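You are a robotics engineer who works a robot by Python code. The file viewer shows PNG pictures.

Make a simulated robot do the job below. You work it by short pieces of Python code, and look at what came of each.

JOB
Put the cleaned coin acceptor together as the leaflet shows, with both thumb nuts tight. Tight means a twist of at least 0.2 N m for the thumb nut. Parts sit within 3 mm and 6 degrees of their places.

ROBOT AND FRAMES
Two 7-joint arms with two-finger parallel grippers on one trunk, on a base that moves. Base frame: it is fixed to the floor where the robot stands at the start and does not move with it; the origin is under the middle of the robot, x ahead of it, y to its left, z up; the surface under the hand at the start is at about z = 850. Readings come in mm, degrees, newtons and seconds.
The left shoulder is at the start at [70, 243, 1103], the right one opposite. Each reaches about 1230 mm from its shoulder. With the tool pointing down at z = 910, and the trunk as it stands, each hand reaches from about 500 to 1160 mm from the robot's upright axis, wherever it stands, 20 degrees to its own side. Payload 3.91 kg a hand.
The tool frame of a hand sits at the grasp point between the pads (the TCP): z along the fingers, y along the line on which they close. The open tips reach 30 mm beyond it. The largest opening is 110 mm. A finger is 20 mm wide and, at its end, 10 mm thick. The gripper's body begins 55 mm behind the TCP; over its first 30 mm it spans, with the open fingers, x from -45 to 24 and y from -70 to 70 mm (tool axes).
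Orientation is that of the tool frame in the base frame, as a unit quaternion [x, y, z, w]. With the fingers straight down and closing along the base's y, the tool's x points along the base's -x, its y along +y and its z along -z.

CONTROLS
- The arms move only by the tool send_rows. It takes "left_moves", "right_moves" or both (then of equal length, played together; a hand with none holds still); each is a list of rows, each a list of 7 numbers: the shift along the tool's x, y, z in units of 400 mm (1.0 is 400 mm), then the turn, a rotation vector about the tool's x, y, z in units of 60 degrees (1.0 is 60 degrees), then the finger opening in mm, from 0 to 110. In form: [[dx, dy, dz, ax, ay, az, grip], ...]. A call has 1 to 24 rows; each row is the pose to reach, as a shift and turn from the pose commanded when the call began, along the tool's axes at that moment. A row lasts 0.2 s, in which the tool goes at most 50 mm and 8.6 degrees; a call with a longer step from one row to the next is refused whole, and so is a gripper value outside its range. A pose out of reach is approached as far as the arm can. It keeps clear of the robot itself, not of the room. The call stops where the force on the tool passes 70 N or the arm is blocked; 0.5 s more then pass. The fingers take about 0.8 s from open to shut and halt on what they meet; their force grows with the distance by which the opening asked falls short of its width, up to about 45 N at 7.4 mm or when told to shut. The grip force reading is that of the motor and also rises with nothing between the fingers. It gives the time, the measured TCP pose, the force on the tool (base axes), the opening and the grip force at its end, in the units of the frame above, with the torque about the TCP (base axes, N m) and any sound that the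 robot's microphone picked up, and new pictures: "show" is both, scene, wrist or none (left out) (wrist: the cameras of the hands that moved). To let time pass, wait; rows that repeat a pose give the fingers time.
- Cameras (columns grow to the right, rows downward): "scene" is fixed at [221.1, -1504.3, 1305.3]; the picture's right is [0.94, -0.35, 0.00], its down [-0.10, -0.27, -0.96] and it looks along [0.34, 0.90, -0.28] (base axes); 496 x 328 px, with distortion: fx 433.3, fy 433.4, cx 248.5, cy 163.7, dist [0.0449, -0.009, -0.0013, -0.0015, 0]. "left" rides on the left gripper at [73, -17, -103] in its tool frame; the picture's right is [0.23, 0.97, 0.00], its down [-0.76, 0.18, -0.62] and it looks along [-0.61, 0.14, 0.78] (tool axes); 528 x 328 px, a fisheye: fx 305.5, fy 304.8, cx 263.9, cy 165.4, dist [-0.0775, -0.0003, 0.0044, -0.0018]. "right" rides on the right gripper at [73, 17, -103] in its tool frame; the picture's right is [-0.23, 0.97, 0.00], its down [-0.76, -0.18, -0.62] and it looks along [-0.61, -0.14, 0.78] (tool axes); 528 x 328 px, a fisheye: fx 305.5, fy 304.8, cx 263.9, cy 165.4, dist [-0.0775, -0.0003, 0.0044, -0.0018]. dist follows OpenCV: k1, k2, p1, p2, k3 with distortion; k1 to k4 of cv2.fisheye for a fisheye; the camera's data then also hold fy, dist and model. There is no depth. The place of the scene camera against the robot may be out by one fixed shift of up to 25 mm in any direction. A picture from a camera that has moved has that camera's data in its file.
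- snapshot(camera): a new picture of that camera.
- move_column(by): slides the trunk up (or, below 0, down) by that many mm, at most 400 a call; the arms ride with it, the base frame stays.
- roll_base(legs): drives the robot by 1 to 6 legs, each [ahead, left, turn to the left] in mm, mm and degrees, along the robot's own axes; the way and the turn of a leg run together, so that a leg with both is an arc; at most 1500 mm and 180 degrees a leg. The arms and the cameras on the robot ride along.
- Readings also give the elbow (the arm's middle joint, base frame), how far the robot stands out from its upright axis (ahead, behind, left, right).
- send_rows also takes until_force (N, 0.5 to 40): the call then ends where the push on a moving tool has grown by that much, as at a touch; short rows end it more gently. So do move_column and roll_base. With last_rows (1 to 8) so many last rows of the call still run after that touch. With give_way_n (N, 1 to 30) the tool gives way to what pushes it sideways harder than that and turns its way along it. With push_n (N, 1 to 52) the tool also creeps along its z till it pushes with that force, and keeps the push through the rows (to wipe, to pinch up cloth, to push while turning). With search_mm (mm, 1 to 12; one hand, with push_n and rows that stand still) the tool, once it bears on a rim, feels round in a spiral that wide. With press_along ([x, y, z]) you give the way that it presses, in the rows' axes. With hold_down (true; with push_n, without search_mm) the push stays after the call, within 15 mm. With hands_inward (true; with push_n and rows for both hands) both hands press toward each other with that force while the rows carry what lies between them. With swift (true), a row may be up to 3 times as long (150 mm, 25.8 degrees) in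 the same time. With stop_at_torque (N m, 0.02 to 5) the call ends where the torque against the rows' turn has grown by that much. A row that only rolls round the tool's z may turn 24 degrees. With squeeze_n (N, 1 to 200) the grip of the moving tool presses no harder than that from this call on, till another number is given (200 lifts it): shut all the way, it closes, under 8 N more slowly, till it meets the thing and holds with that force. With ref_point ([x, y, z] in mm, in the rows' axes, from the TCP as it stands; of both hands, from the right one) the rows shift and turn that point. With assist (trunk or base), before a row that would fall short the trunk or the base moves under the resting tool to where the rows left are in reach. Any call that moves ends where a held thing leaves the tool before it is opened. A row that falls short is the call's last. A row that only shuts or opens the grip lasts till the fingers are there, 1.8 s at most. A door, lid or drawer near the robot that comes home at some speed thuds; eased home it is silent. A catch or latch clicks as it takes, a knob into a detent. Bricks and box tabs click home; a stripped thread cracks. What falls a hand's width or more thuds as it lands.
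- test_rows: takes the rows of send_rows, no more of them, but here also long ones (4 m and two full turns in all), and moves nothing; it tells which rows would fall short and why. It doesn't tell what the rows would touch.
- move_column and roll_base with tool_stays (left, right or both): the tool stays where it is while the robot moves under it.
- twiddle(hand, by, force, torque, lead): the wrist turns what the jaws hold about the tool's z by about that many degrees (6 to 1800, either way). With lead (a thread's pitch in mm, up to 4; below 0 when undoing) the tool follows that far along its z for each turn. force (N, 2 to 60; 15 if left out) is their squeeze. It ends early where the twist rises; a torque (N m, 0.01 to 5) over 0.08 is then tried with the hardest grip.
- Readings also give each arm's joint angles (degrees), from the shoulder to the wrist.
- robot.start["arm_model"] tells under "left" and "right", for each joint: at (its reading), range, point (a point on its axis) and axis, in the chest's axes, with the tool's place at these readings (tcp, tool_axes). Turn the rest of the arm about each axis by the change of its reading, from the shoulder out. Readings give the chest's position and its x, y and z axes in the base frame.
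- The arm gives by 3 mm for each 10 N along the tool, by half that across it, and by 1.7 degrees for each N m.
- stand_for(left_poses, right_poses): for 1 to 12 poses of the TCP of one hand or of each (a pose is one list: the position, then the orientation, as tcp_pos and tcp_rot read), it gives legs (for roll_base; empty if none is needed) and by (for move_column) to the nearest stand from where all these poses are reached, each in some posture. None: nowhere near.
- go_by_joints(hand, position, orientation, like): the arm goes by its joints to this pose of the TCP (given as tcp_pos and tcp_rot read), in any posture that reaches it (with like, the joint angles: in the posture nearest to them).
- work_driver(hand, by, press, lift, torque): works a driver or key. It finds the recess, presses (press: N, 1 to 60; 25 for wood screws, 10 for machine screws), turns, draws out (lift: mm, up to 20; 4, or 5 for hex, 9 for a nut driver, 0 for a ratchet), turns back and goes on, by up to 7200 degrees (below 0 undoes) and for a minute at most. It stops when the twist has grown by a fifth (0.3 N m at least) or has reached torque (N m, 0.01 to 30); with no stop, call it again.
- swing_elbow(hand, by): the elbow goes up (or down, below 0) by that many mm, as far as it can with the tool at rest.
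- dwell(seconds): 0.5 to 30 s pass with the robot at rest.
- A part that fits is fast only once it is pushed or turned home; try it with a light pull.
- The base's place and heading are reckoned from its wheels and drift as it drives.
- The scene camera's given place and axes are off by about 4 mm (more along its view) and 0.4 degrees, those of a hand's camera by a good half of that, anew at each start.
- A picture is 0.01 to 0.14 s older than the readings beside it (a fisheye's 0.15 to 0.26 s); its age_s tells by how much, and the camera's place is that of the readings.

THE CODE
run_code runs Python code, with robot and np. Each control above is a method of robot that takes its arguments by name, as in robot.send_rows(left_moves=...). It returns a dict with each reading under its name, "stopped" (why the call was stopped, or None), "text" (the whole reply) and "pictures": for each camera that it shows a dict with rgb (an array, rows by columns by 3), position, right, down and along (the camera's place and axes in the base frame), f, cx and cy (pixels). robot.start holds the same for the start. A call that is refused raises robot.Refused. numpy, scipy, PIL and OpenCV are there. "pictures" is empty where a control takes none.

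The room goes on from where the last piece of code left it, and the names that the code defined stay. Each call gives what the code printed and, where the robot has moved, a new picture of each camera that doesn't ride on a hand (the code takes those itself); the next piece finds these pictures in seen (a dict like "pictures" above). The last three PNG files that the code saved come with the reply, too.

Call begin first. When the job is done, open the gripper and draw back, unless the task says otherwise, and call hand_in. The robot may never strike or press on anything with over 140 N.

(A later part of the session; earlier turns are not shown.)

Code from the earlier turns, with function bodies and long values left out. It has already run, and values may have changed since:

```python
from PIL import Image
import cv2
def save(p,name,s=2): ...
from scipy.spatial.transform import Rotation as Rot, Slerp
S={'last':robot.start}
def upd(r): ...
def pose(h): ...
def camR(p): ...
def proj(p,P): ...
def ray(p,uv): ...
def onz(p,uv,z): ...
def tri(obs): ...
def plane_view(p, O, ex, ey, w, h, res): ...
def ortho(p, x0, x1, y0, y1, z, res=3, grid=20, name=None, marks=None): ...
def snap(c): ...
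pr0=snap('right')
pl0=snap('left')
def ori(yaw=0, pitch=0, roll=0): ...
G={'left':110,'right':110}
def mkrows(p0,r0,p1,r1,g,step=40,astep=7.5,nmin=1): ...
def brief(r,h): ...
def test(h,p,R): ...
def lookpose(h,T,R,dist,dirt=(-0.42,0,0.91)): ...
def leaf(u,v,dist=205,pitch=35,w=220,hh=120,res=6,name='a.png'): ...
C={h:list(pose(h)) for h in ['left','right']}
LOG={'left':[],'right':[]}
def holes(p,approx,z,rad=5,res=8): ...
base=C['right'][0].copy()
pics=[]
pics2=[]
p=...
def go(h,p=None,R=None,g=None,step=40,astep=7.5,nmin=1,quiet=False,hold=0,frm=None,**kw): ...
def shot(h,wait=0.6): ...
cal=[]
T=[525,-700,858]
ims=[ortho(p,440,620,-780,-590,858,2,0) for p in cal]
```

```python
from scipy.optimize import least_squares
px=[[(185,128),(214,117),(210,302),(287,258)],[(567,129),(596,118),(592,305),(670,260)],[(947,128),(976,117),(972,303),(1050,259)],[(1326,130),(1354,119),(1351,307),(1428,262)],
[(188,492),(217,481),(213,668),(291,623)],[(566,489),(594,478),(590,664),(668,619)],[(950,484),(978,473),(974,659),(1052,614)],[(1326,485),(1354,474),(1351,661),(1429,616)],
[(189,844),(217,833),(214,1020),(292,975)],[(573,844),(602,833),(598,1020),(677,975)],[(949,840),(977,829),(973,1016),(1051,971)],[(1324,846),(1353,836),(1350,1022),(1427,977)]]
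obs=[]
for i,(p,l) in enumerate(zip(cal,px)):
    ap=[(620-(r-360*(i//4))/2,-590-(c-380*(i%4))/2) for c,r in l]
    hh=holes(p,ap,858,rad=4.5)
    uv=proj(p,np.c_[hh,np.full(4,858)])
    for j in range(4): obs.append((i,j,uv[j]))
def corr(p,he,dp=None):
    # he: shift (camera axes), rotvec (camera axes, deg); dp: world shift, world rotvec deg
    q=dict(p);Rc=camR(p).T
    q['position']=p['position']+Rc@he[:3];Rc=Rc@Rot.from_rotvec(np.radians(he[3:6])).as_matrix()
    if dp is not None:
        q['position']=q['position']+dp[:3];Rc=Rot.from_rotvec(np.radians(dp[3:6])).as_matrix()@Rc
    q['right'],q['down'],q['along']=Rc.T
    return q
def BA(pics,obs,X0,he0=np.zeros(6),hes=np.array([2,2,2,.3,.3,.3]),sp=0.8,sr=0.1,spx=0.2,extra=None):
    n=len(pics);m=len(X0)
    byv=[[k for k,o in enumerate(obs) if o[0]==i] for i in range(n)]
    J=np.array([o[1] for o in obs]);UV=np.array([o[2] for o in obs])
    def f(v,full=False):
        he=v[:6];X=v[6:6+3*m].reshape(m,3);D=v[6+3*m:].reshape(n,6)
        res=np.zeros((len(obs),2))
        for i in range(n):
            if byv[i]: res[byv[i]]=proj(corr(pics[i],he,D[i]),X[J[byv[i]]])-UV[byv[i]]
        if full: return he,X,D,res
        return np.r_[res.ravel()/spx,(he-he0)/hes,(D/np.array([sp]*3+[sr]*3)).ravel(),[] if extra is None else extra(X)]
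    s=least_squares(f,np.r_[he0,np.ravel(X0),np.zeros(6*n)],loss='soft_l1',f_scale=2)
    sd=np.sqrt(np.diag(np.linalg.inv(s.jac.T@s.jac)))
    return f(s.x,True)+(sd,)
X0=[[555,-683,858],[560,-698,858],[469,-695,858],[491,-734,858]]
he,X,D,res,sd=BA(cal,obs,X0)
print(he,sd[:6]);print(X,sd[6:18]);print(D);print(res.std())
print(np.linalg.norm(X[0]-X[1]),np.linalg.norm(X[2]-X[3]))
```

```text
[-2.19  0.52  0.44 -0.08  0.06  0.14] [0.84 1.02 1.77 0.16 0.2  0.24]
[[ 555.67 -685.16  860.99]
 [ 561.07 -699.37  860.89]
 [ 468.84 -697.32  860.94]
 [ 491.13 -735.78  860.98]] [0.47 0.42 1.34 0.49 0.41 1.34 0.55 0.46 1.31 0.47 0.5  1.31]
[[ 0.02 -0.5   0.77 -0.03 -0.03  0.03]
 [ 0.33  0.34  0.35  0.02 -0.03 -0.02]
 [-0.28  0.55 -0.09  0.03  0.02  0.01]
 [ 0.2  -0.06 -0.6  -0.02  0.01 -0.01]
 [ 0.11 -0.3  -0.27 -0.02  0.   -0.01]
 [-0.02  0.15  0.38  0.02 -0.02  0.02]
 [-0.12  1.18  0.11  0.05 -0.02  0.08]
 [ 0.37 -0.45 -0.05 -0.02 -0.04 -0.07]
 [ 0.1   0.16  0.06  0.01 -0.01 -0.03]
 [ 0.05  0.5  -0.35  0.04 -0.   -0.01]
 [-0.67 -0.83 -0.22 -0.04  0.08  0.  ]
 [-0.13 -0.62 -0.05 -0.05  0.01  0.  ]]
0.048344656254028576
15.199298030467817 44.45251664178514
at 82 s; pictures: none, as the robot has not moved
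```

```python
HE={'right':he.copy(),'left':np.zeros(6)}
go('right',[540,-700,1000],ori(0,0),quiet=True)
fing=[]
for g in [110,70,30,12,0]:
    go('right',g=g,quiet=True);fing.append(shot('right'));print(fing[-1]['open'])
go('right',g=110,quiet=True)
Image.fromarray(np.vstack([np.hstack([cv2.resize(p['rgb'][60:220,180:400],None,fx=3.5,fy=3.5,interpolation=cv2.INTER_CUBIC) for p in ps]) for ps in (fing[1:3],fing[3:5])])).save('a.png')
pl=[]
T=[572,-510,872]
for yaw,pitch,dist in [(0,0,230),(0,20,240),(0,-15,230),(45,10,240),(90,0,240),(90,22,250),(-45,10,240),(-90,0,240),(-90,22,250)]:
    R=ori(yaw,pitch);P=lookpose('right',T,R,dist,(-0.45,0,0.89))
    rows=mkrows(*pose('right'),P,R,110,60,12);t=robot.test_rows(right_moves=rows)['text']
    print(yaw,pitch,P,t[:200])
    if 'every row' not in t: continue
    go('right',P,R,quiet=True);pl.append(shot('right'))
ims=[ortho(corr(p,HE['right']),500,650,-610,-410,872,2.5,0) for p in pl]
while len(ims)%3: ims.append(ims[0]*0)
Image.fromarray(np.vstack([np.hstack(ims[i:i+3]) for i in range(0,len(ims),3)])).save('b.png')
```

```text
109.9
70.2
30.0
11.9
0.0
0 0 [ 541.22 -527.    974.25] every row is in reach
0 20 [ 500.81 -527.    964.4 ] every row is in reach
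0 -15 [ 568.73 -527.    978.74] every row is in reach
45 10 [ 545.79 -560.25  975.36] every row is in reach
90 0 [ 589.   -545.29  983.18] every row is in reach
90 22 [ 589.   -591.9   968.45] every row is in reach
-45 10 [ 521.75 -483.79  975.36] every row is in reach
-90 0 [ 555.   -474.71  983.18] every row is in reach
-90 22 [ 555.   -428.1   968.45] every row is in reach
at 113 s; pictures: scene, a.png, b.png
```

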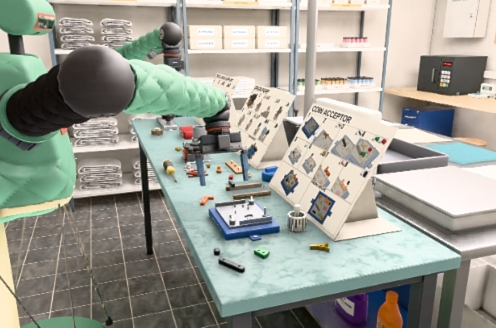

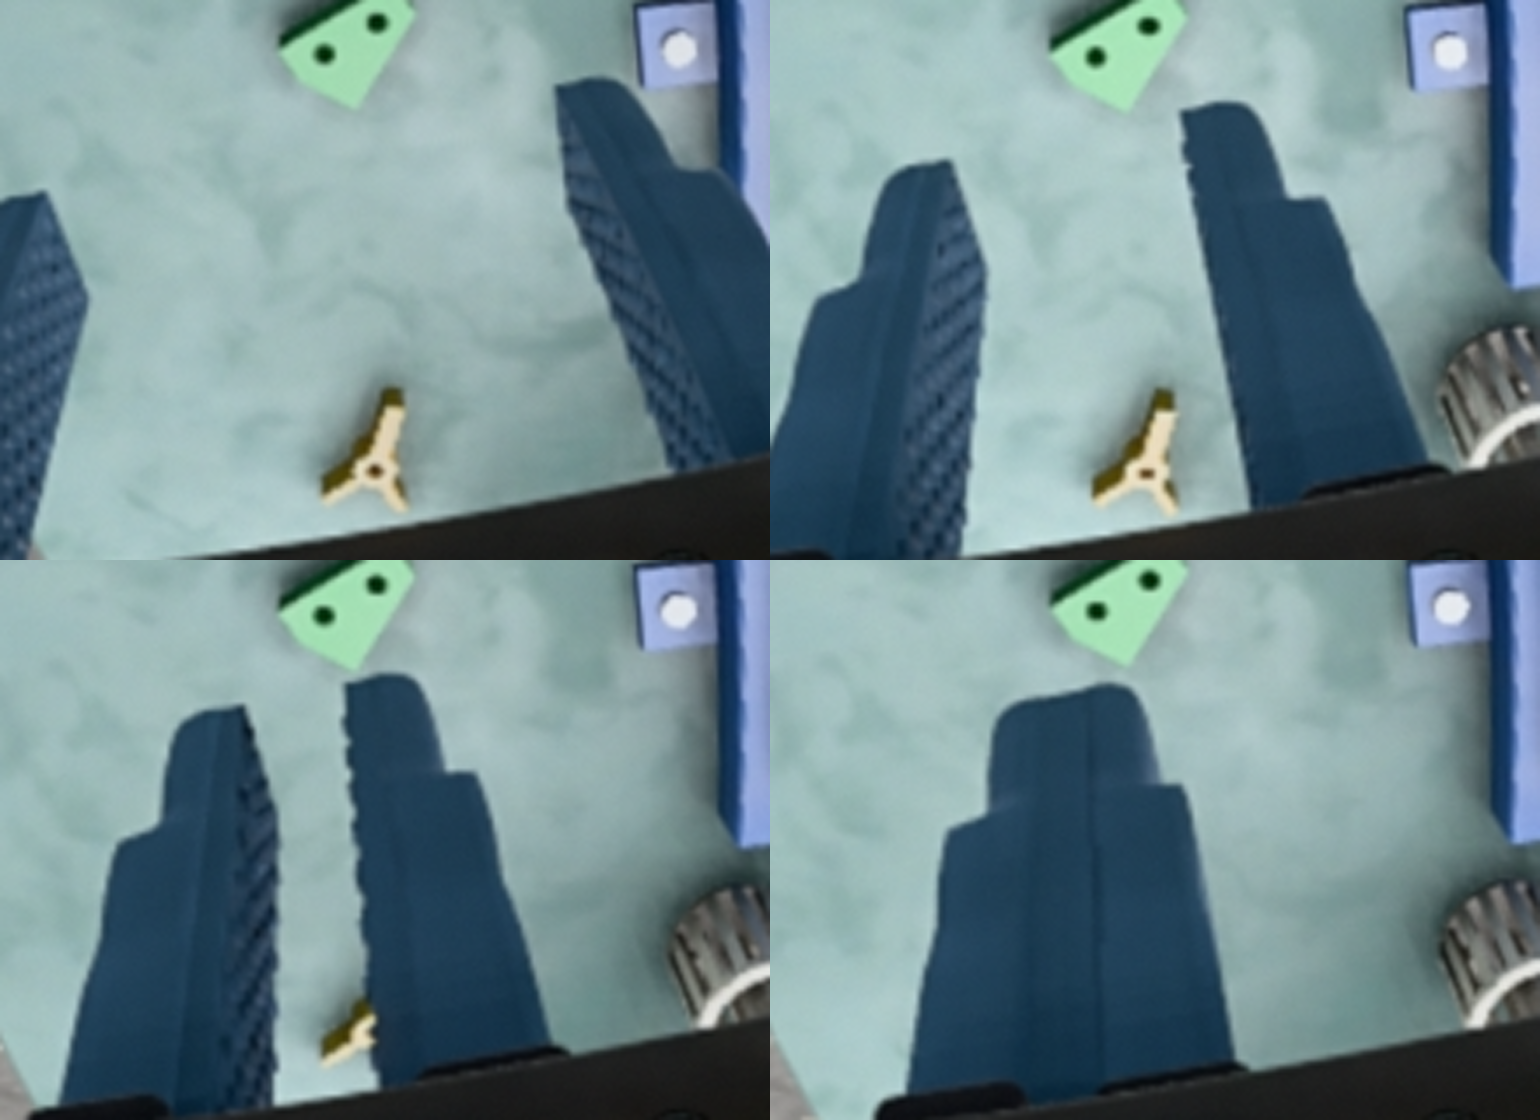

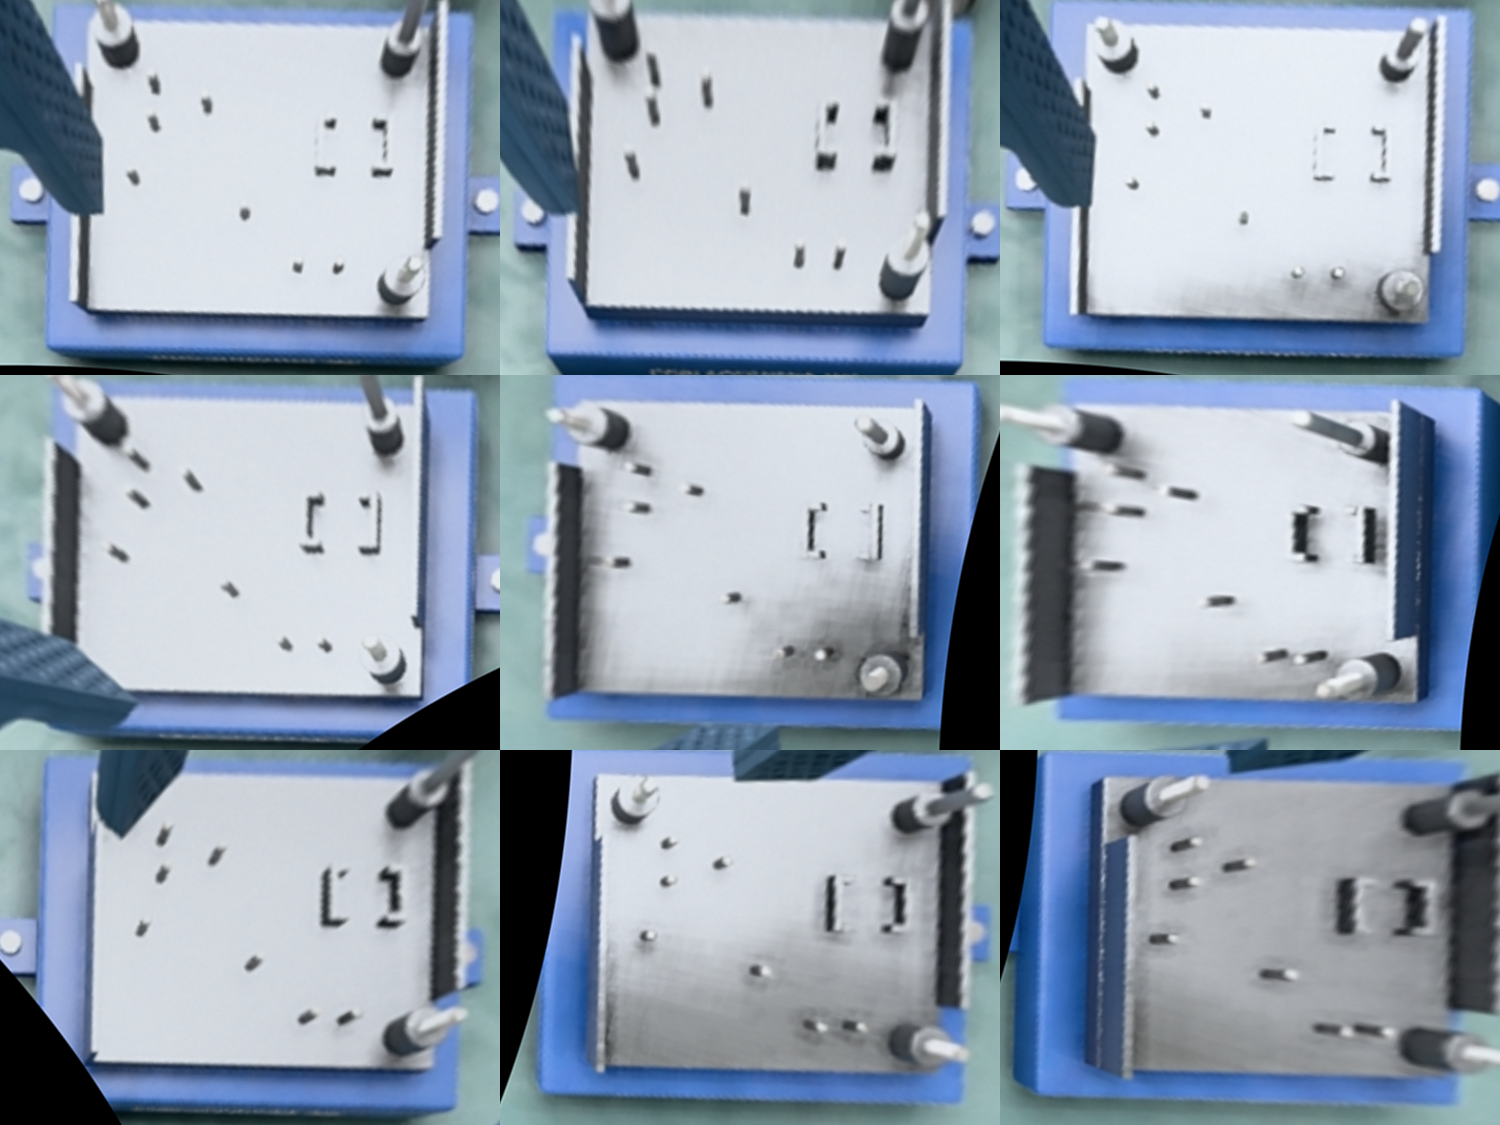

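```python
def cp(p): return corr(p,HE[p.get('hand','right')])
for k,n in [(1,'a.png'),(7,'b.png'),(5,'c.png')]:
    ortho(cp(pl[k]),505,650,-600,-425,875,8,10,n)
```

```text
at 113 s; pictures: a.png, b.png, c.png
```

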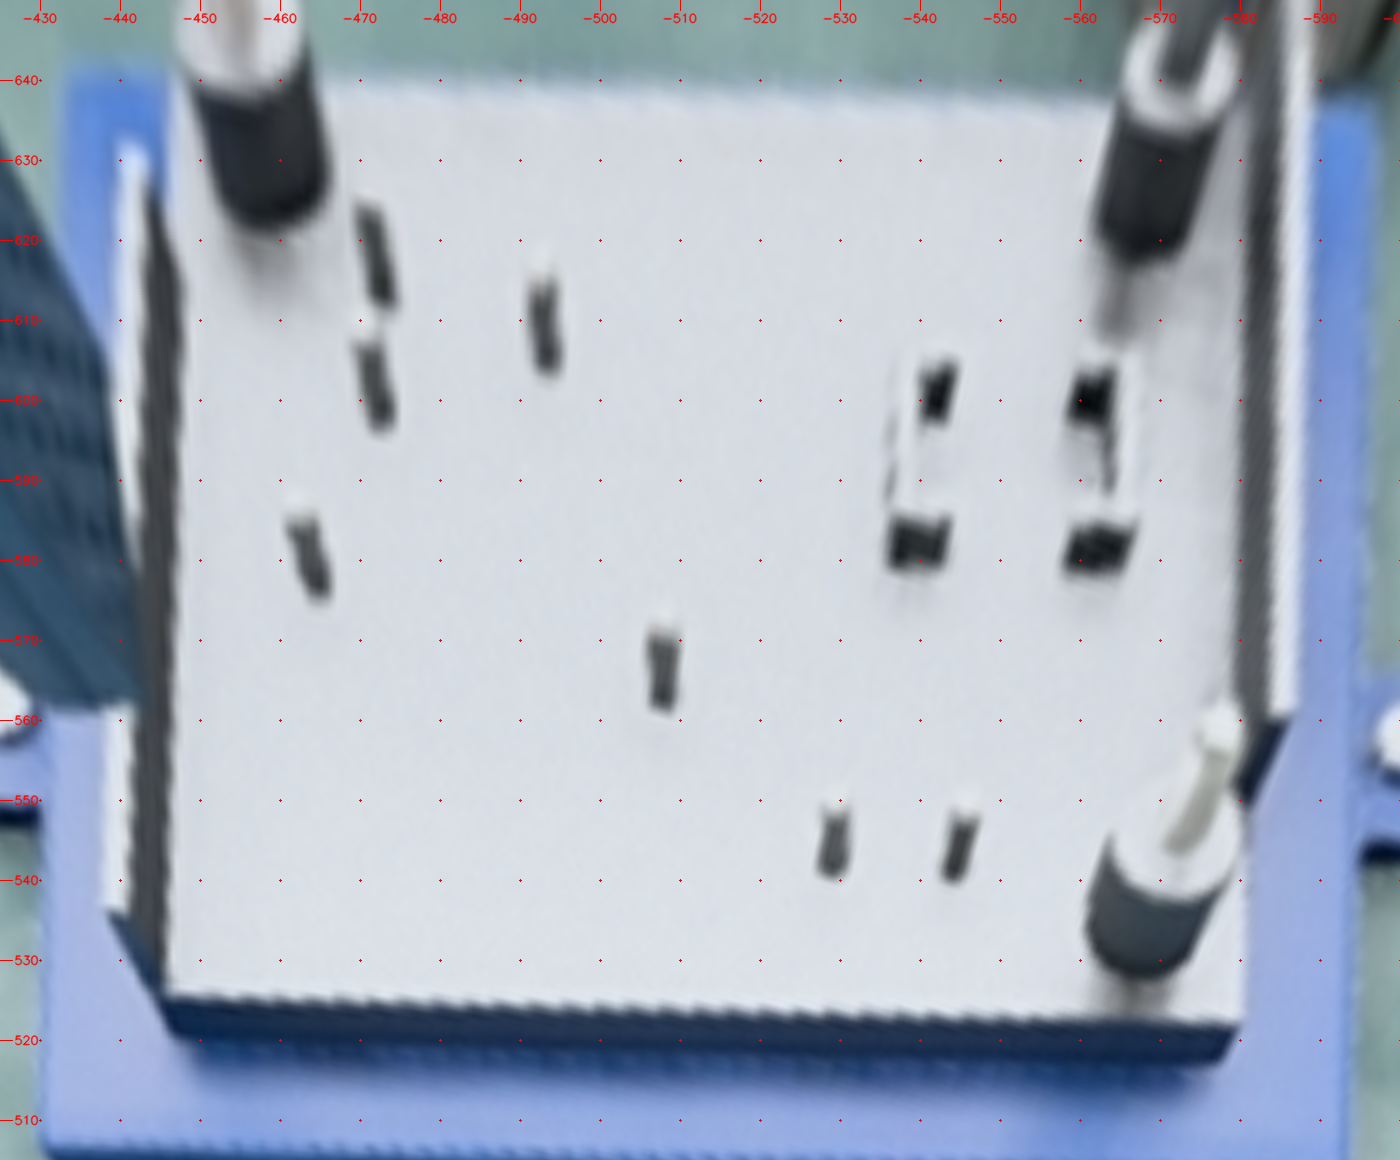

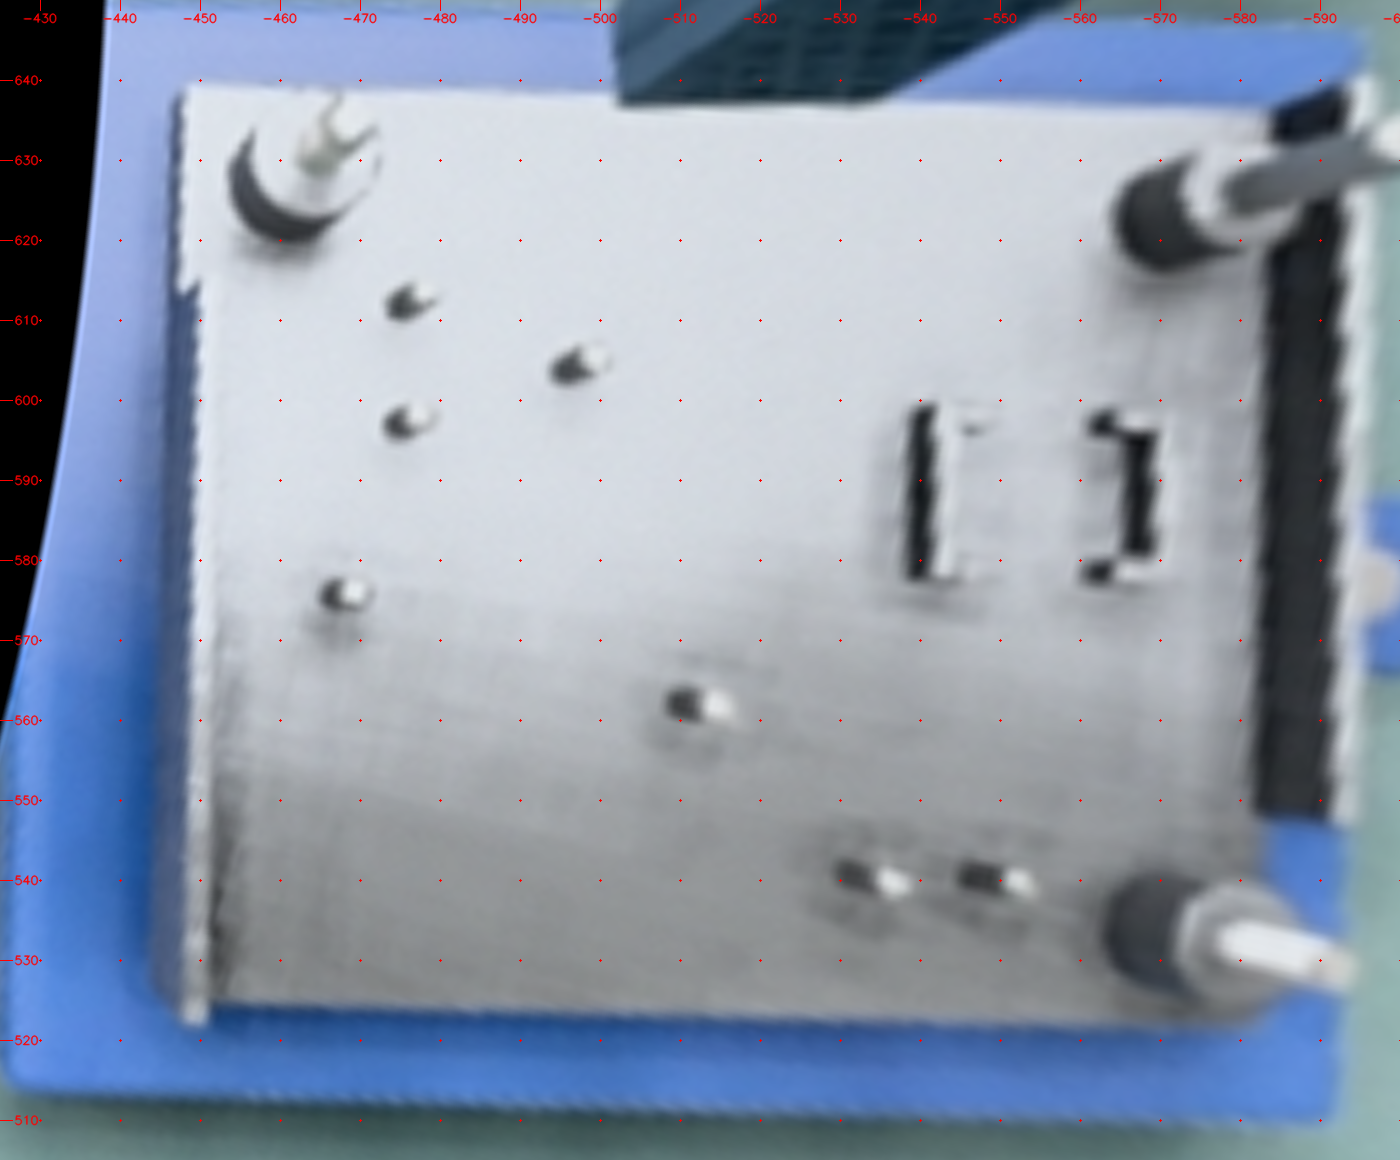

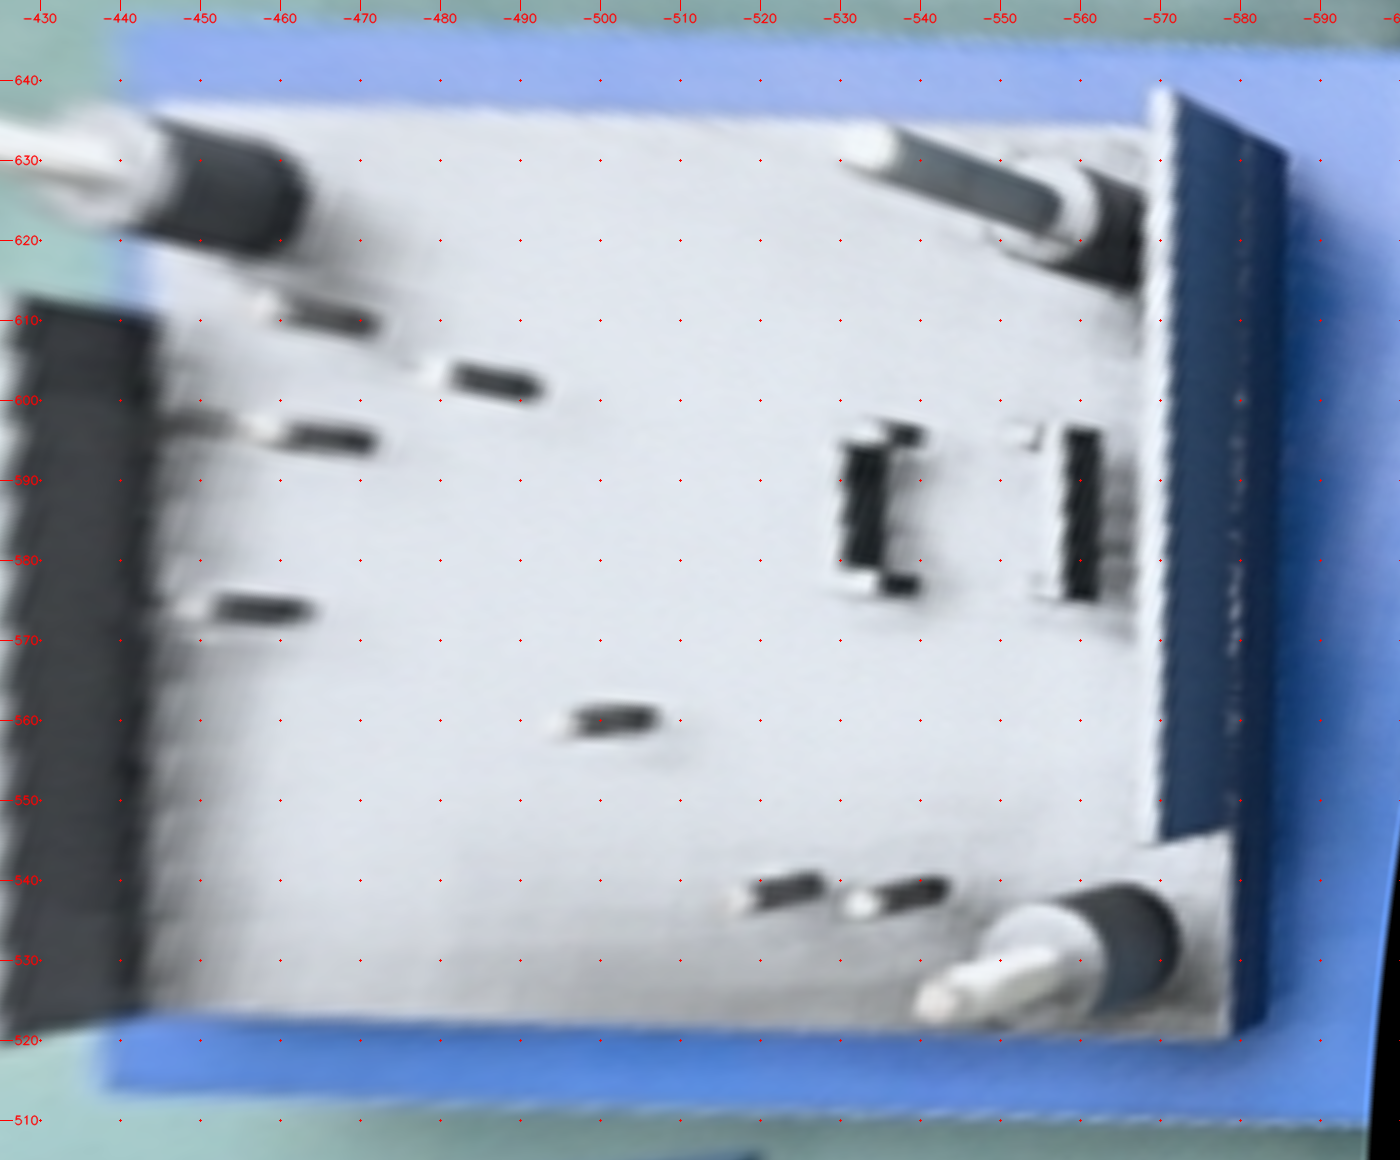

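```python
def pinobs(p,X,hh=5,lat=3.2,k=1.4,its=4,res=6,ext=2.5):
    # centroid of the dark flank of an upright pin, returned as the pixel of the axis' mid point
    X=np.array(X,float);v=p['position']-X;tn=np.hypot(*v[:2])/v[2];u=v[:2]/np.hypot(*v[:2]);w=np.array([-u[1],u[0]])
    a=X[:2]+k*u;L=hh*tn+ext
    for it in range(its):
        O=np.r_[a-u*L-w*(lat+1.5),X[2]]
        im=plane_view(p,O,np.r_[u,0],np.r_[w,0],2*L,2*(lat+1.5),res).astype(float).mean(2)
        yy,xx=np.mgrid[:im.shape[0],:im.shape[1]];yy=yy/res-(lat+1.5);xx=xx/res-L
        m=np.abs(yy)<lat
        bg=np.median(im[~m]);lo=im[m].min()
        W=np.clip(bg-0.3*(bg-lo)-im,0,None)*m
        if W.sum()<=0: return None,0,0
        a=a+u*(W*xx).sum()/W.sum()+w*(W*yy).sum()/W.sum()
    ln=np.sqrt(12*(W*xx**2).sum()/W.sum())
    return proj(p,np.r_[a-k*u,X[2]])[0],(bg-lo)/bg,ln/tn
PIN=np.array([[611,-475,881],[596,-474.5,881],[603,-495,881],[575,-466.5,881],[561,-509,881],[540,-530,881],[539.5,-545,881.]])
Dp=np.zeros((len(pl),6))
for rep in range(2):
    ob=[]
    for i,p in enumerate(pl):
        q=corr(p,HE['right'],Dp[i])
        s=[]
        for j,Xj in enumerate(PIN):
            uv,c,ln=pinobs(q,Xj)
            v=q['position']-Xj
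            if uv is not None and c>0.3 and np.hypot(*v[:2])/v[2]>0.25: ob.append((i,j,uv));s.append((j,round(c,2),round(ln,1)))
        if rep: print(i,s)
    ob2=obs+[(i+len(cal),j+4,uv) for i,j,uv in ob]
    he2,X2,D2,res2,sd2=BA(cal+pl,ob2,np.r_[X,PIN],spx=0.2)
    PIN=X2[4:];Dp=D2[len(cal):];HE['right']=he2
print(he2,sd2[:6]);print(X2);print(Dp);print(res2[len(obs):].std())
print(np.linalg.norm(PIN[3]-PIN[4]),np.linalg.norm(PIN[5]-PIN[6]))
```

```text
0 [(0, np.float64(0.72), np.float64(7.6)), (1, np.float64(0.68), np.float64(7.7)), (2, np.float64(0.66), np.float64(7.1)), (3, np.float64(0.65), np.float64(7.6)), (4, np.float64(0.62), np.float64(7.6)), (5, np.float64(0.65), np.float64(7.8)), (6, np.float64(0.73), np.float64(7.9))]
1 [(0, np.float64(0.78), np.float64(8.1)), (1, np.float64(0.74), np.float64(7.3)), (2, np.float64(0.72), np.float64(7.3)), (3, np.float64(0.73), np.float64(7.3)), (4, np.float64(0.73), np.float64(7.9)), (5, np.float64(0.68), np.float64(7.4)), (6, np.float64(0.76), np.float64(7.4))]
2 [(0, np.float64(0.67), np.float64(7.9)), (1, np.float64(0.65), np.float64(8.1)), (2, np.float64(0.62), np.float64(7.9)), (3, np.float64(0.63), np.float64(8.6))]
3 [(0, np.float64(0.69), np.float64(7.3)), (1, np.float64(0.72), np.float64(7.1)), (2, np.float64(0.67), np.float64(7.3)), (3, np.float64(0.66), np.float64(6.9)), (4, np.float64(0.6), np.float64(7.4)), (5, np.float64(0.58), np.float64(6.9)), (6, np.float64(0.66), np.float64(7.4))]
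4 [(0, np.float64(0.7), np.float64(7.5)), (1, np.float64(0.71), np.float64(7.4)), (2, np.float64(0.72), np.float64(7.0)), (3, np.float64(0.75), np.float64(6.9)), (4, np.float64(0.71), np.float64(7.1)), (5, np.float64(0.55), np.float64(6.0)), (6, np.float64(0.65), np.float64(6.9))]
5 [(0, np.float64(0.66), np.float64(6.9)), (1, np.float64(0.76), np.float64(7.0)), (2, np.float64(0.76), np.float64(7.1)), (3, np.float64(0.73), np.float64(7.4)), (4, np.float64(0.74), np.float64(7.1)), (5, np.float64(0.7), np.float64(7.2)), (6, np.float64(0.79), np.float64(7.3))]
6 [(0, np.float64(0.72), np.float64(7.3)), (1, np.float64(0.65), np.float64(7.2)), (2, np.float64(0.68), np.float64(7.6)), (3, np.float64(0.63), np.float64(7.5)), (4, np.float64(0.66), np.float64(7.6)), (5, np.float64(0.71), np.float64(7.5)), (6, np.float64(0.79), np.float64(7.3))]
7 [(0, np.float64(0.7), np.float64(8.3)), (1, np.float64(0.68), np.float64(7.1)), (2, np.float64(0.67), np.float64(7.6)), (3, np.float64(0.66), np.float64(9.8)), (4, np.float64(0.64), np.float64(6.6)), (5, np.float64(0.49), np.float64(6.3)), (6, np.float64(0.62), np.float64(6.8))]
8 [(0, np.float64(0.73), np.float64(7.2)), (1, np.float64(0.73), np.float64(7.1)), (2, np.float64(0.7), np.float64(7.0)), (3, np.float64(0.66), np.float64(7.3)), (4, np.float64(0.62), np.float64(7.0)), (5, np.float64(0.61), np.float64(6.6)), (6, np.float64(0.67), np.float64(6.5))]
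[-2.51  0.5   0.65 -0.07  0.1   0.09] [0.73 0.81 1.76 0.1  0.18 0.19]
[[ 555.65 -685.27  860.8 ]
 [ 561.07 -699.47  860.7 ]
 [ 468.83 -697.53  860.77]
 [ 491.17 -735.96  860.82]
 [ 609.92 -473.42  881.63]
 [ 595.29 -473.1   881.44]
 [ 602.05 -493.58  881.65]
 [ 574.34 -465.32  881.74]
 [ 561.06 -507.96  881.44]
 [ 540.37 -528.68  881.24]
 [ 540.   -543.95  881.19]]
[[-0.53  0.2   0.17  0.03 -0.01 -0.04]
 [ 0.28  0.23  0.32 -0.    0.01  0.02]
 [-0.25 -0.39 -0.21 -0.02  0.02 -0.  ]
 [ 0.69 -0.85 -0.07 -0.05 -0.02  0.02]
 [-0.63  0.68 -1.29 -0.04  0.08 -0.04]
 [ 0.41 -0.24  0.57  0.05 -0.08  0.02]
 [ 0.08 -0.47  0.47 -0.02 -0.06 -0.06]
 [-0.45  0.5  -0.29 -0.02  0.1   0.1 ]
 [ 0.4   0.29  0.1   0.06 -0.05 -0.04]]
0.1253029895710203
44.65980589740474 15.278358010510242
at 113 s; pictures: none, as the robot has not moved
```

```python
def toolcam(p):
    # camera in tool frame, from nominal mount (mean over pictures) plus calibration
    return None
def mount(ps):
    pos=[];Rs=[]
    for p in ps:
        P,R=p['tcp'];pos.append(R.inv().apply(p['position']-P));Rs.append((R.inv()*Rot.from_matrix(camR(p).T)).as_quat())
    return np.mean(pos,0),np.std(pos,0),Rot.from_quat(Rs).mean()
mp,ms,mR=mount(cal+pl);print(mp,ms,mR.as_matrix().T)
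MOUNT={'right':(mp,mR)}
def tcam(h,rgb=None):
    q={k:v for k,v in (pr0 if h=='right' else pl0).items()}
    q['position']=MOUNT[h][0];q['right'],q['down'],q['along']=MOUNT[h][1].as_matrix().T
    if rgb is not None: q['rgb']=rgb
    return corr(q,HE[h])
tc=tcam('right')
def m2(c,r,ox=0,oy=0): return np.array([(c-ox+.5)/3.5-.5+180,(r-oy+.5)/3.5-.5+60])
def m3(c,r): return np.array([(c+.5)/3-.5,(r+.5)/3-.5])
near=[(-35.1,m2(46,191)),(35.1,m2(555,87)),(-15,m2(949,159,770)),(15,m2(1181,111,770)),(-6,m2(245,705,0,560)),(6,m2(345,684,0,560)),(-55,m3(475,372)),(55,m3(1135,236))]
far=[(-35.1,m2(88,298)),(35.1,m2(567,208)),(-15,m2(987,268,770)),(-55,m3(517,457)),(55,m3(1137,332))]
for L in (near,far):
    o=[]
    for y,uv in L:
        q=dict(tc);q['position']=tc['position']-[0,y,0];o.append((q,uv))
    print(tri(o))
go('right',[600,-600,1020],ori(0,0),quiet=True)
cr=[]
for yaw,pitch,dist in [(0,-15,200),(-20,5,200),(-70,-5,200)]:
    R=ori(yaw,pitch);P=lookpose('right',[700,-715,860],R,dist,(-0.42,-0.08,0.9));print(P)
    go('right',P+[0,0,0] if P[2]>965 else np.r_[P[:2],965],R,quiet=True);cr.append(shot('right'))
Image.fromarray(np.hstack([ortho(cp(p),665,735,-750,-690,860.5,8,10) for p in cr])).save('a.png')
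```

```text
[  72.49   16.87 -103.01] [0.51 1.05 0.93] [[-0.23  0.97  0.  ]
 [-0.76 -0.18 -0.62]
 [-0.61 -0.14  0.78]]
(array([12.48,  0.44, 23.55]), [0.16, 0.36, 1.57, 1.26, 1.45, 1.7, 0.6, 0.34])
(array([-6.53,  0.07, 24.71]), [0.45, 1.23, 0.89, 0.77, 1.29])
[ 709.18 -715.94  937.93]
[ 682.74 -709.72  936.37]
[ 697.58 -711.1   938.34]
at 122 s; pictures: scene, a.png
```

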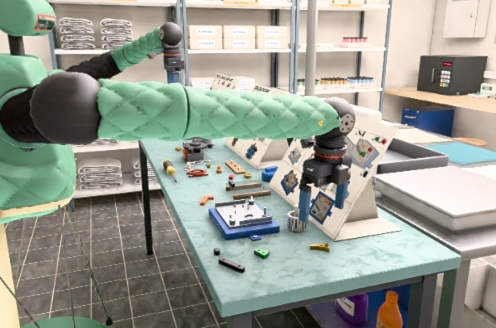

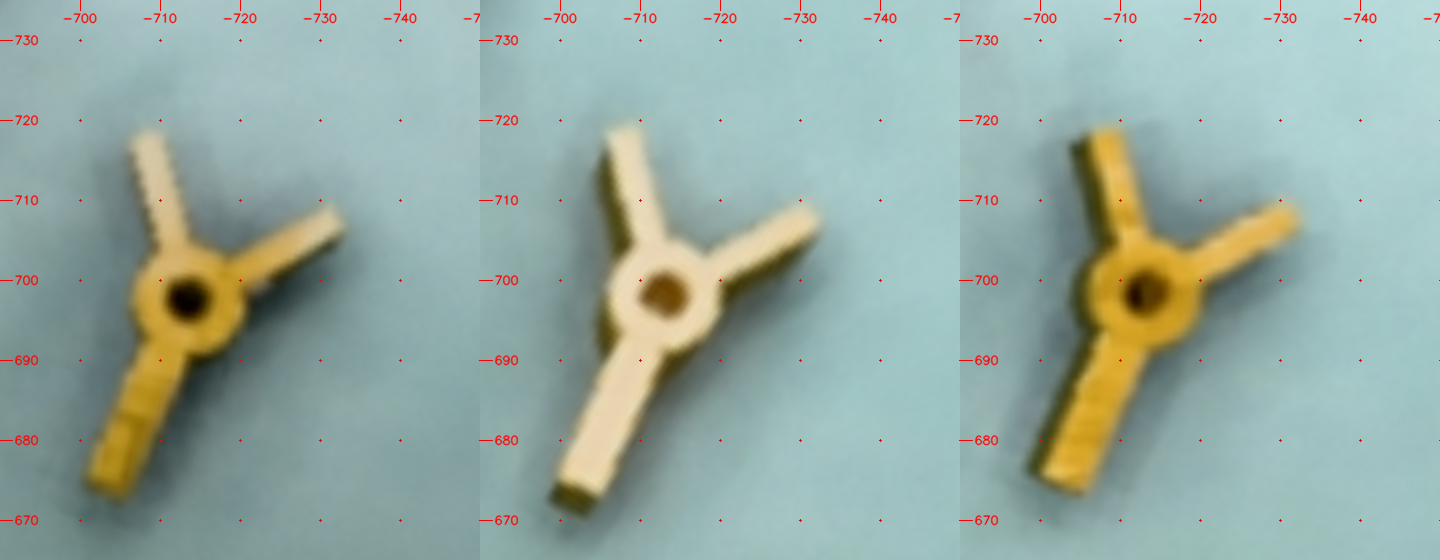

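```python
def f(v):
    r=[]
    for L,x in ((near,v[0]),(far,v[1])):
        for y,uv in L:
            r+=list(proj(tc,[x,y+np.sign(y)*v[4]+v[3],v[2]])[0]-uv)
    return r
s=least_squares(f,[10,-10,30,0,0]);print(s.x,np.std(s.fun))
allp=cal+pl
dd=np.array([p['tcp'][0]+p['tcp'][1].apply(mp)-p['position'] for p in allp])
for a in range(3): print(a,np.corrcoef(dd[:,a],D2[:,a])[0,1],np.polyfit(dd[:,a],D2[:,a],1),dd[:,a].std(),D2[:,a].std())
print(S['last']['text'])
```

```text
[10.92 -7.88 26.87  0.04  0.91] 0.46862171083841214
0 0.4686317174788202 [0.21 0.07] 0.8195711920624951 0.3684669794406876
1 0.6066896847694921 [ 0.41 -0.09] 0.76874893681682 0.5246482638229559
2 0.48720849721421544 [ 0.23 -0.01] 0.9057245328424668 0.43406440331528207
clock: 122.5
left_tcp_pos: [560.6, 249.2, 1136.2]
left_tcp_rot: [0.001, 1.0, 0.001, 0.0]
left_force: [0.2, 0.2, -0.4]
left_mean force: [0.13, 0.08, 0.16]
left_torque: [0.0, -0.04, -0.06]
left_opening: 110.0
left_gripper_force: 0.0
left_joint angles: [106.4, 60.2, -80.3, 127.1, 111.2, -103.6, 70.1]
left_elbow: [356.2, 691.3, 1197.3]
right_tcp_pos: [698.1, -712.5, 966.6]
right_tcp_rot: [0.574, 0.818, 0.023, -0.035]
right_force: [0.1, 0.3, 0.4]
right_mean force: [0.01, 0.19, -0.37]
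right_torque: [-0.01, 0.01, -0.02]
right_opening: 109.9
right_gripper_force: 0.0
right_joint angles: [-40.4, 105.1, 34.8, 89.6, 106.2, -84.2, 77.9]
right_elbow: [194.5, -760.3, 1209.4]
trunk travel left (down, up): [-554.0, 386.0]
robot x, y, heading: [1.2, 2.5, 0.3]
stands out: [770.0, 270.0, 774.0, 839.0]
chest position: [7.8, -2.4, 1106.6]
chest axes: [[1.0, 0.0, -0.0073], [0.0, 1.0, 0.0019], [0.0073, -0.0019, 1.0]]
at 122 s; pictures: none, as the robot has not moved
```

```python
def shot(h,wait=0.6):
    upd(robot.dwell(seconds=wait)); p=snap(h); p['hand']=h; p['tcp']=pose(h); p['open']=S['last'][h+'_opening']
    p['pos_raw']=p['position'].copy()
    if h in MOUNT: p['position']=0.5*(p['position']+p['tcp'][0]+Rot.from_matrix(camR(p).T).apply(MOUNT[h][1].inv().apply(MOUNT[h][0])))
    return p
def tcp_of(q,h='right'):
    # TCP pose from a corrected camera
    t=tcam(h);Rw=Rot.from_matrix(camR(q).T@camR(t));return q['position']-Rw.apply(t['position']),Rw
go('right',[615,-745,965],ori(0,0),g=30,quiet=True)
go('right',[615,-745,892],ori(0,0))
r=go('right',[615,-745,870],ori(0,0),step=1,until_force=3)
print(r['text'])
pt=shot('right');print(tcp_of(cp(pt))[0],S['last']['right_mean force'])
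go('right',[615,-745,930],ori(0,0))
save(pt,'a.png',2)
Image.fromarray(np.hstack([ortho(cp(cal[k]),525,585,-720,-665,860.8,10,10) for k in (5,6)])).save('b.png')
```

```text
right t126.4 pos [ 614.6 -743.8  891.7] ypr [ 0.23 -0.23 -0.23] F [0.1, -0.4, 0.2] T [-0.02, 0.0, -0.01] open 30.5 gf 0.1 stop None 
   | 
right t129.8 pos [ 616.9 -746.9  880.8] ypr [ 0.11 -0.11 -0.11] F [1.0, 0.0, 0.8] T [0.05, -0.02, 0.0] open 30.5 gf 0.5 stop stopped in row 15 (right hand): the force on the tool changed by as much as was asked; the commanded pose now lies on the row's line, as far along as the tool got 
   | 
clock: 129.8
left_tcp_pos: [560.7, 249.1, 1136.1]
left_tcp_rot: [0.002, 1.0, 0.001, 0.0]
left_force: [0.0, -0.1, 0.1]
left_torque: [0.01, -0.01, 0.0]
left_opening: 110.0
left_gripper_force: 0.0
left_joint angles: [106.4, 60.1, -80.3, 127.0, 111.1, -103.5, 70.0]
left_elbow: [355.0, 695.3, 1197.7]
right_tcp_pos: [616.9, -746.9, 880.8]
right_tcp_rot: [-0.001, 1.0, -0.001, -0.001]
right_force: [1.0, 0.0, 0.8]
right_torque: [0.05, -0.02, 0.0]
right_opening: 30.5
right_gripper_force: 0.5
right_joint angles: [-33.1, 91.0, 28.9, 98.1, 90.0, -85.7, 8.5]
right_elbow: [111.2, -782.4, 1108.8]
right joints allow a turn about the tool's z of: [160.0, -180.0]
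trunk travel left (down, up): [-553.0, 387.0]
robot x, y, heading: [1.2, 2.5, 0.3]
stands out: [662.0, 270.0, 773.0, 854.0]
chest position: [7.9, -2.3, 1106.7]
chest axes: [[1.0, 0.0, -0.0066], [0.0, 1.0, 0.002], [0.0066, -0.002, 1.0]]
stopped in row 15 (right hand): the force on the tool changed by as much as was asked; the commanded pose now lies on the row's line, as far along as the tool got
[ 616.77 -747.25  880.29] [0.76, 0.25, 1.04]
right t131.3 pos [ 614.9 -746.5  927.3] ypr [ 0.12 -0.11  0.46] F [0.2, 0.6, 0.2] T [-0.02, 0.03, 0.04] open 30.5 gf 0.1 stop None 
   |
at 131 s; pictures: scene, a.png, b.png
```

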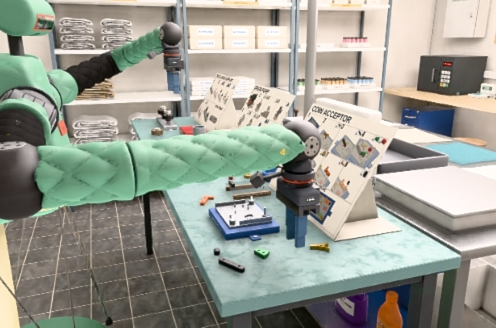

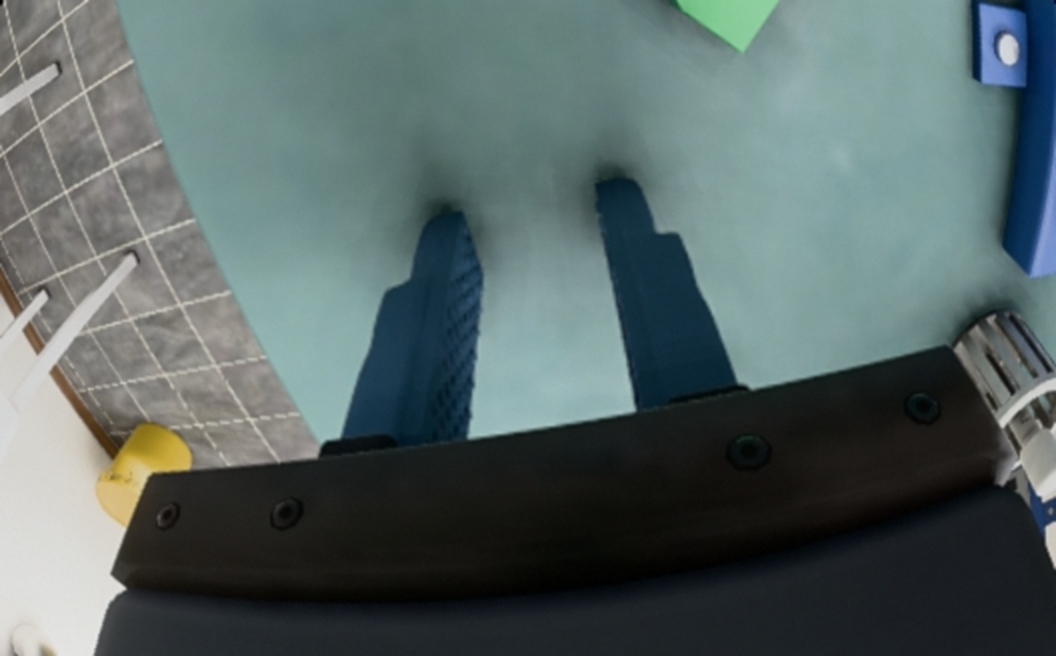

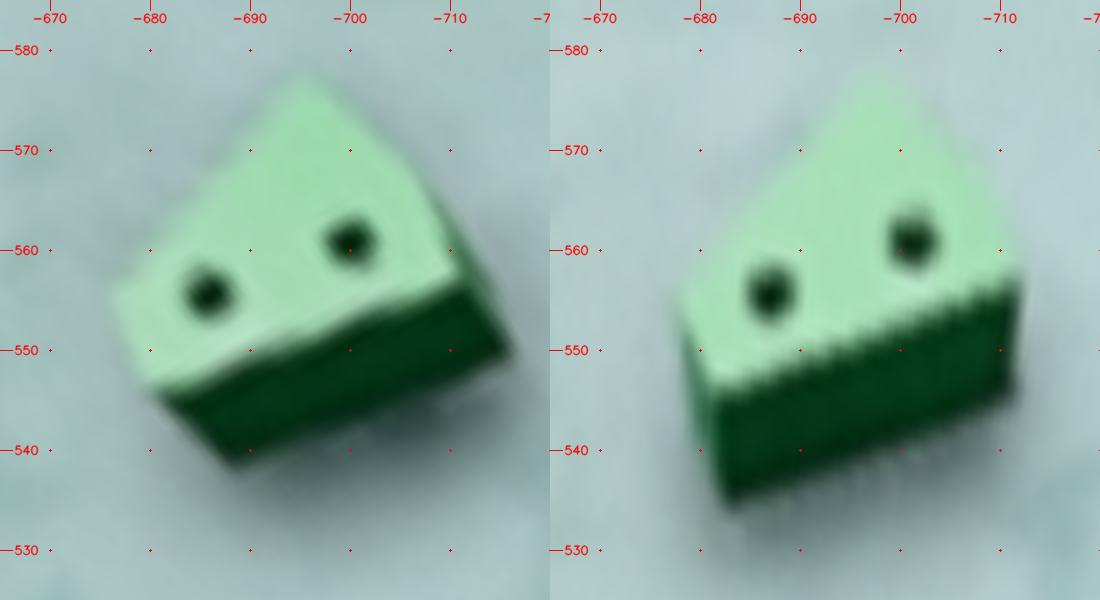

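```python
def tview(p,zt,w=30,res=10,name=None,grid=10,marks=None,cx=0,cy=0):
    # view on a plane of the tool frame; up = -tool x, right = -tool y
    t=tcam(p['hand'],p['rgb'])
    im=plane_view(t,[cx-w,cy+w,zt],[0,-1,0],[1,0,0],2*w,2*w,res).copy()
    for x in np.arange(np.ceil((cx-w)/grid)*grid,cx+w,grid):
        r=int(round((x-cx+w)*res));cv2.putText(im,'%d'%x,(2,r+4),0,0.4,(255,0,0),1,cv2.LINE_AA)
        for y in np.arange(np.ceil((cy-w)/grid)*grid,cy+w,grid):
            c=int(round((cy+w-y)*res));cv2.circle(im,(c,r),1,(255,0,0),-1)
            if x==np.ceil((cx-w)/grid)*grid+grid: cv2.putText(im,'%d'%y,(c-8,12),0,0.4,(255,0,0),1,cv2.LINE_AA)
    if marks is not None:
        for m in marks: cv2.drawMarker(im,(int(round((cy+w-m[1])*res)),int(round((m[0]-cx+w)*res))),(255,0,255),cv2.MARKER_CROSS,11,1)
    if name: Image.fromarray(im).save(name)
    return im
def ud(a): return np.array([np.cos(np.radians(a)),np.sin(np.radians(a)),0])
def best(p): return tcp_of(cp(p),p['hand'])
hub=np.array([698.2,-713.2,0]);Rg=ori(-24.7)
Pg=hub+5*ud(155.3)+[0,0,882]
go('right',Pg+[-30,0,50],Rg,g=30,quiet=True)
go('right',Pg+[0,0,16],Rg,step=15)
p=shot('right');b=best(p);print(b[0])
tview(p,b[0][2]-860.6,w=35,res=12,name='a.png',grid=5)
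```

```text
right t133.8 pos [ 695.4 -712.8  898.4] ypr [-24.6   -0.18  -0.27] F [-0.3, -0.5, -0.9] T [0.0, -0.02, -0.03] open 30.5 gf 0.0 stop None 
   | 
[ 695.66 -712.35  898.79]
at 134 s; pictures: scene, a.png
```

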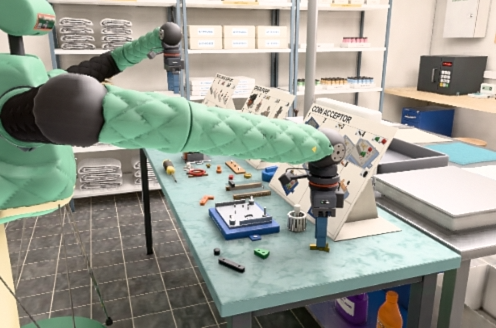

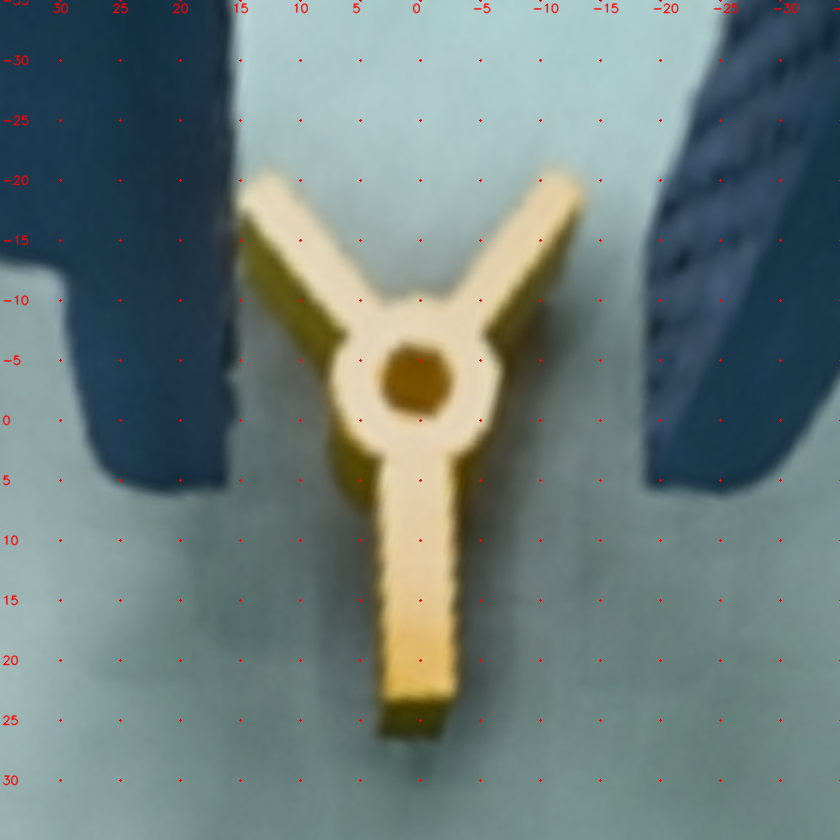

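```python
def rel(h,d=(0,0,0),rv=(0,0,0),g=None,step=10,astep=6,nmin=1,hold=0,quiet=False,**kw):
    if g is not None: G[h]=g
    d=np.array(d,float);rv=np.array(rv,float)
    n=int(max(nmin,np.ceil(np.linalg.norm(d)/step),np.ceil(np.linalg.norm(rv)/astep)))
    rows=[list(d*k/n/400)+list(rv*k/n/60)+[G[h]] for k in range(1,n+1)];rows+=[rows[-1]]*hold
    r=upd(robot.send_rows(**{h+'_moves':rows},**kw))
    if not quiet or r['stopped']: brief(r,h);extra(r)
    return r
KN=('clock','left','right','trunk','robot x','stands','chest')
def extra(r):
    L=[l for l in r['text'].split('\n') if not l.startswith(KN) and l!=r['stopped']]
    if L: print('   |',' / '.join(L))
rel('right',(2.2,0.3,0),quiet=True)
rel('right',(0,0,16.5),step=2,until_force=4)
p=shot('right');b=best(p);print(b[0])
i1=tview(p,b[0][2]-860.6,w=30,res=12,grid=5)
Image.fromarray(i1).save('a.png')
```

```text
right t136.9 pos [ 692.7 -710.   882. ] ypr [-24.6   -0.06  -0.25] F [0.5, -1.0, 0.5] T [-0.01, -0.02, 0.01] open 30.5 gf 0.0 stop None 
[ 693.03 -710.07  882.01]
at 138 s; pictures: scene, a.png
```

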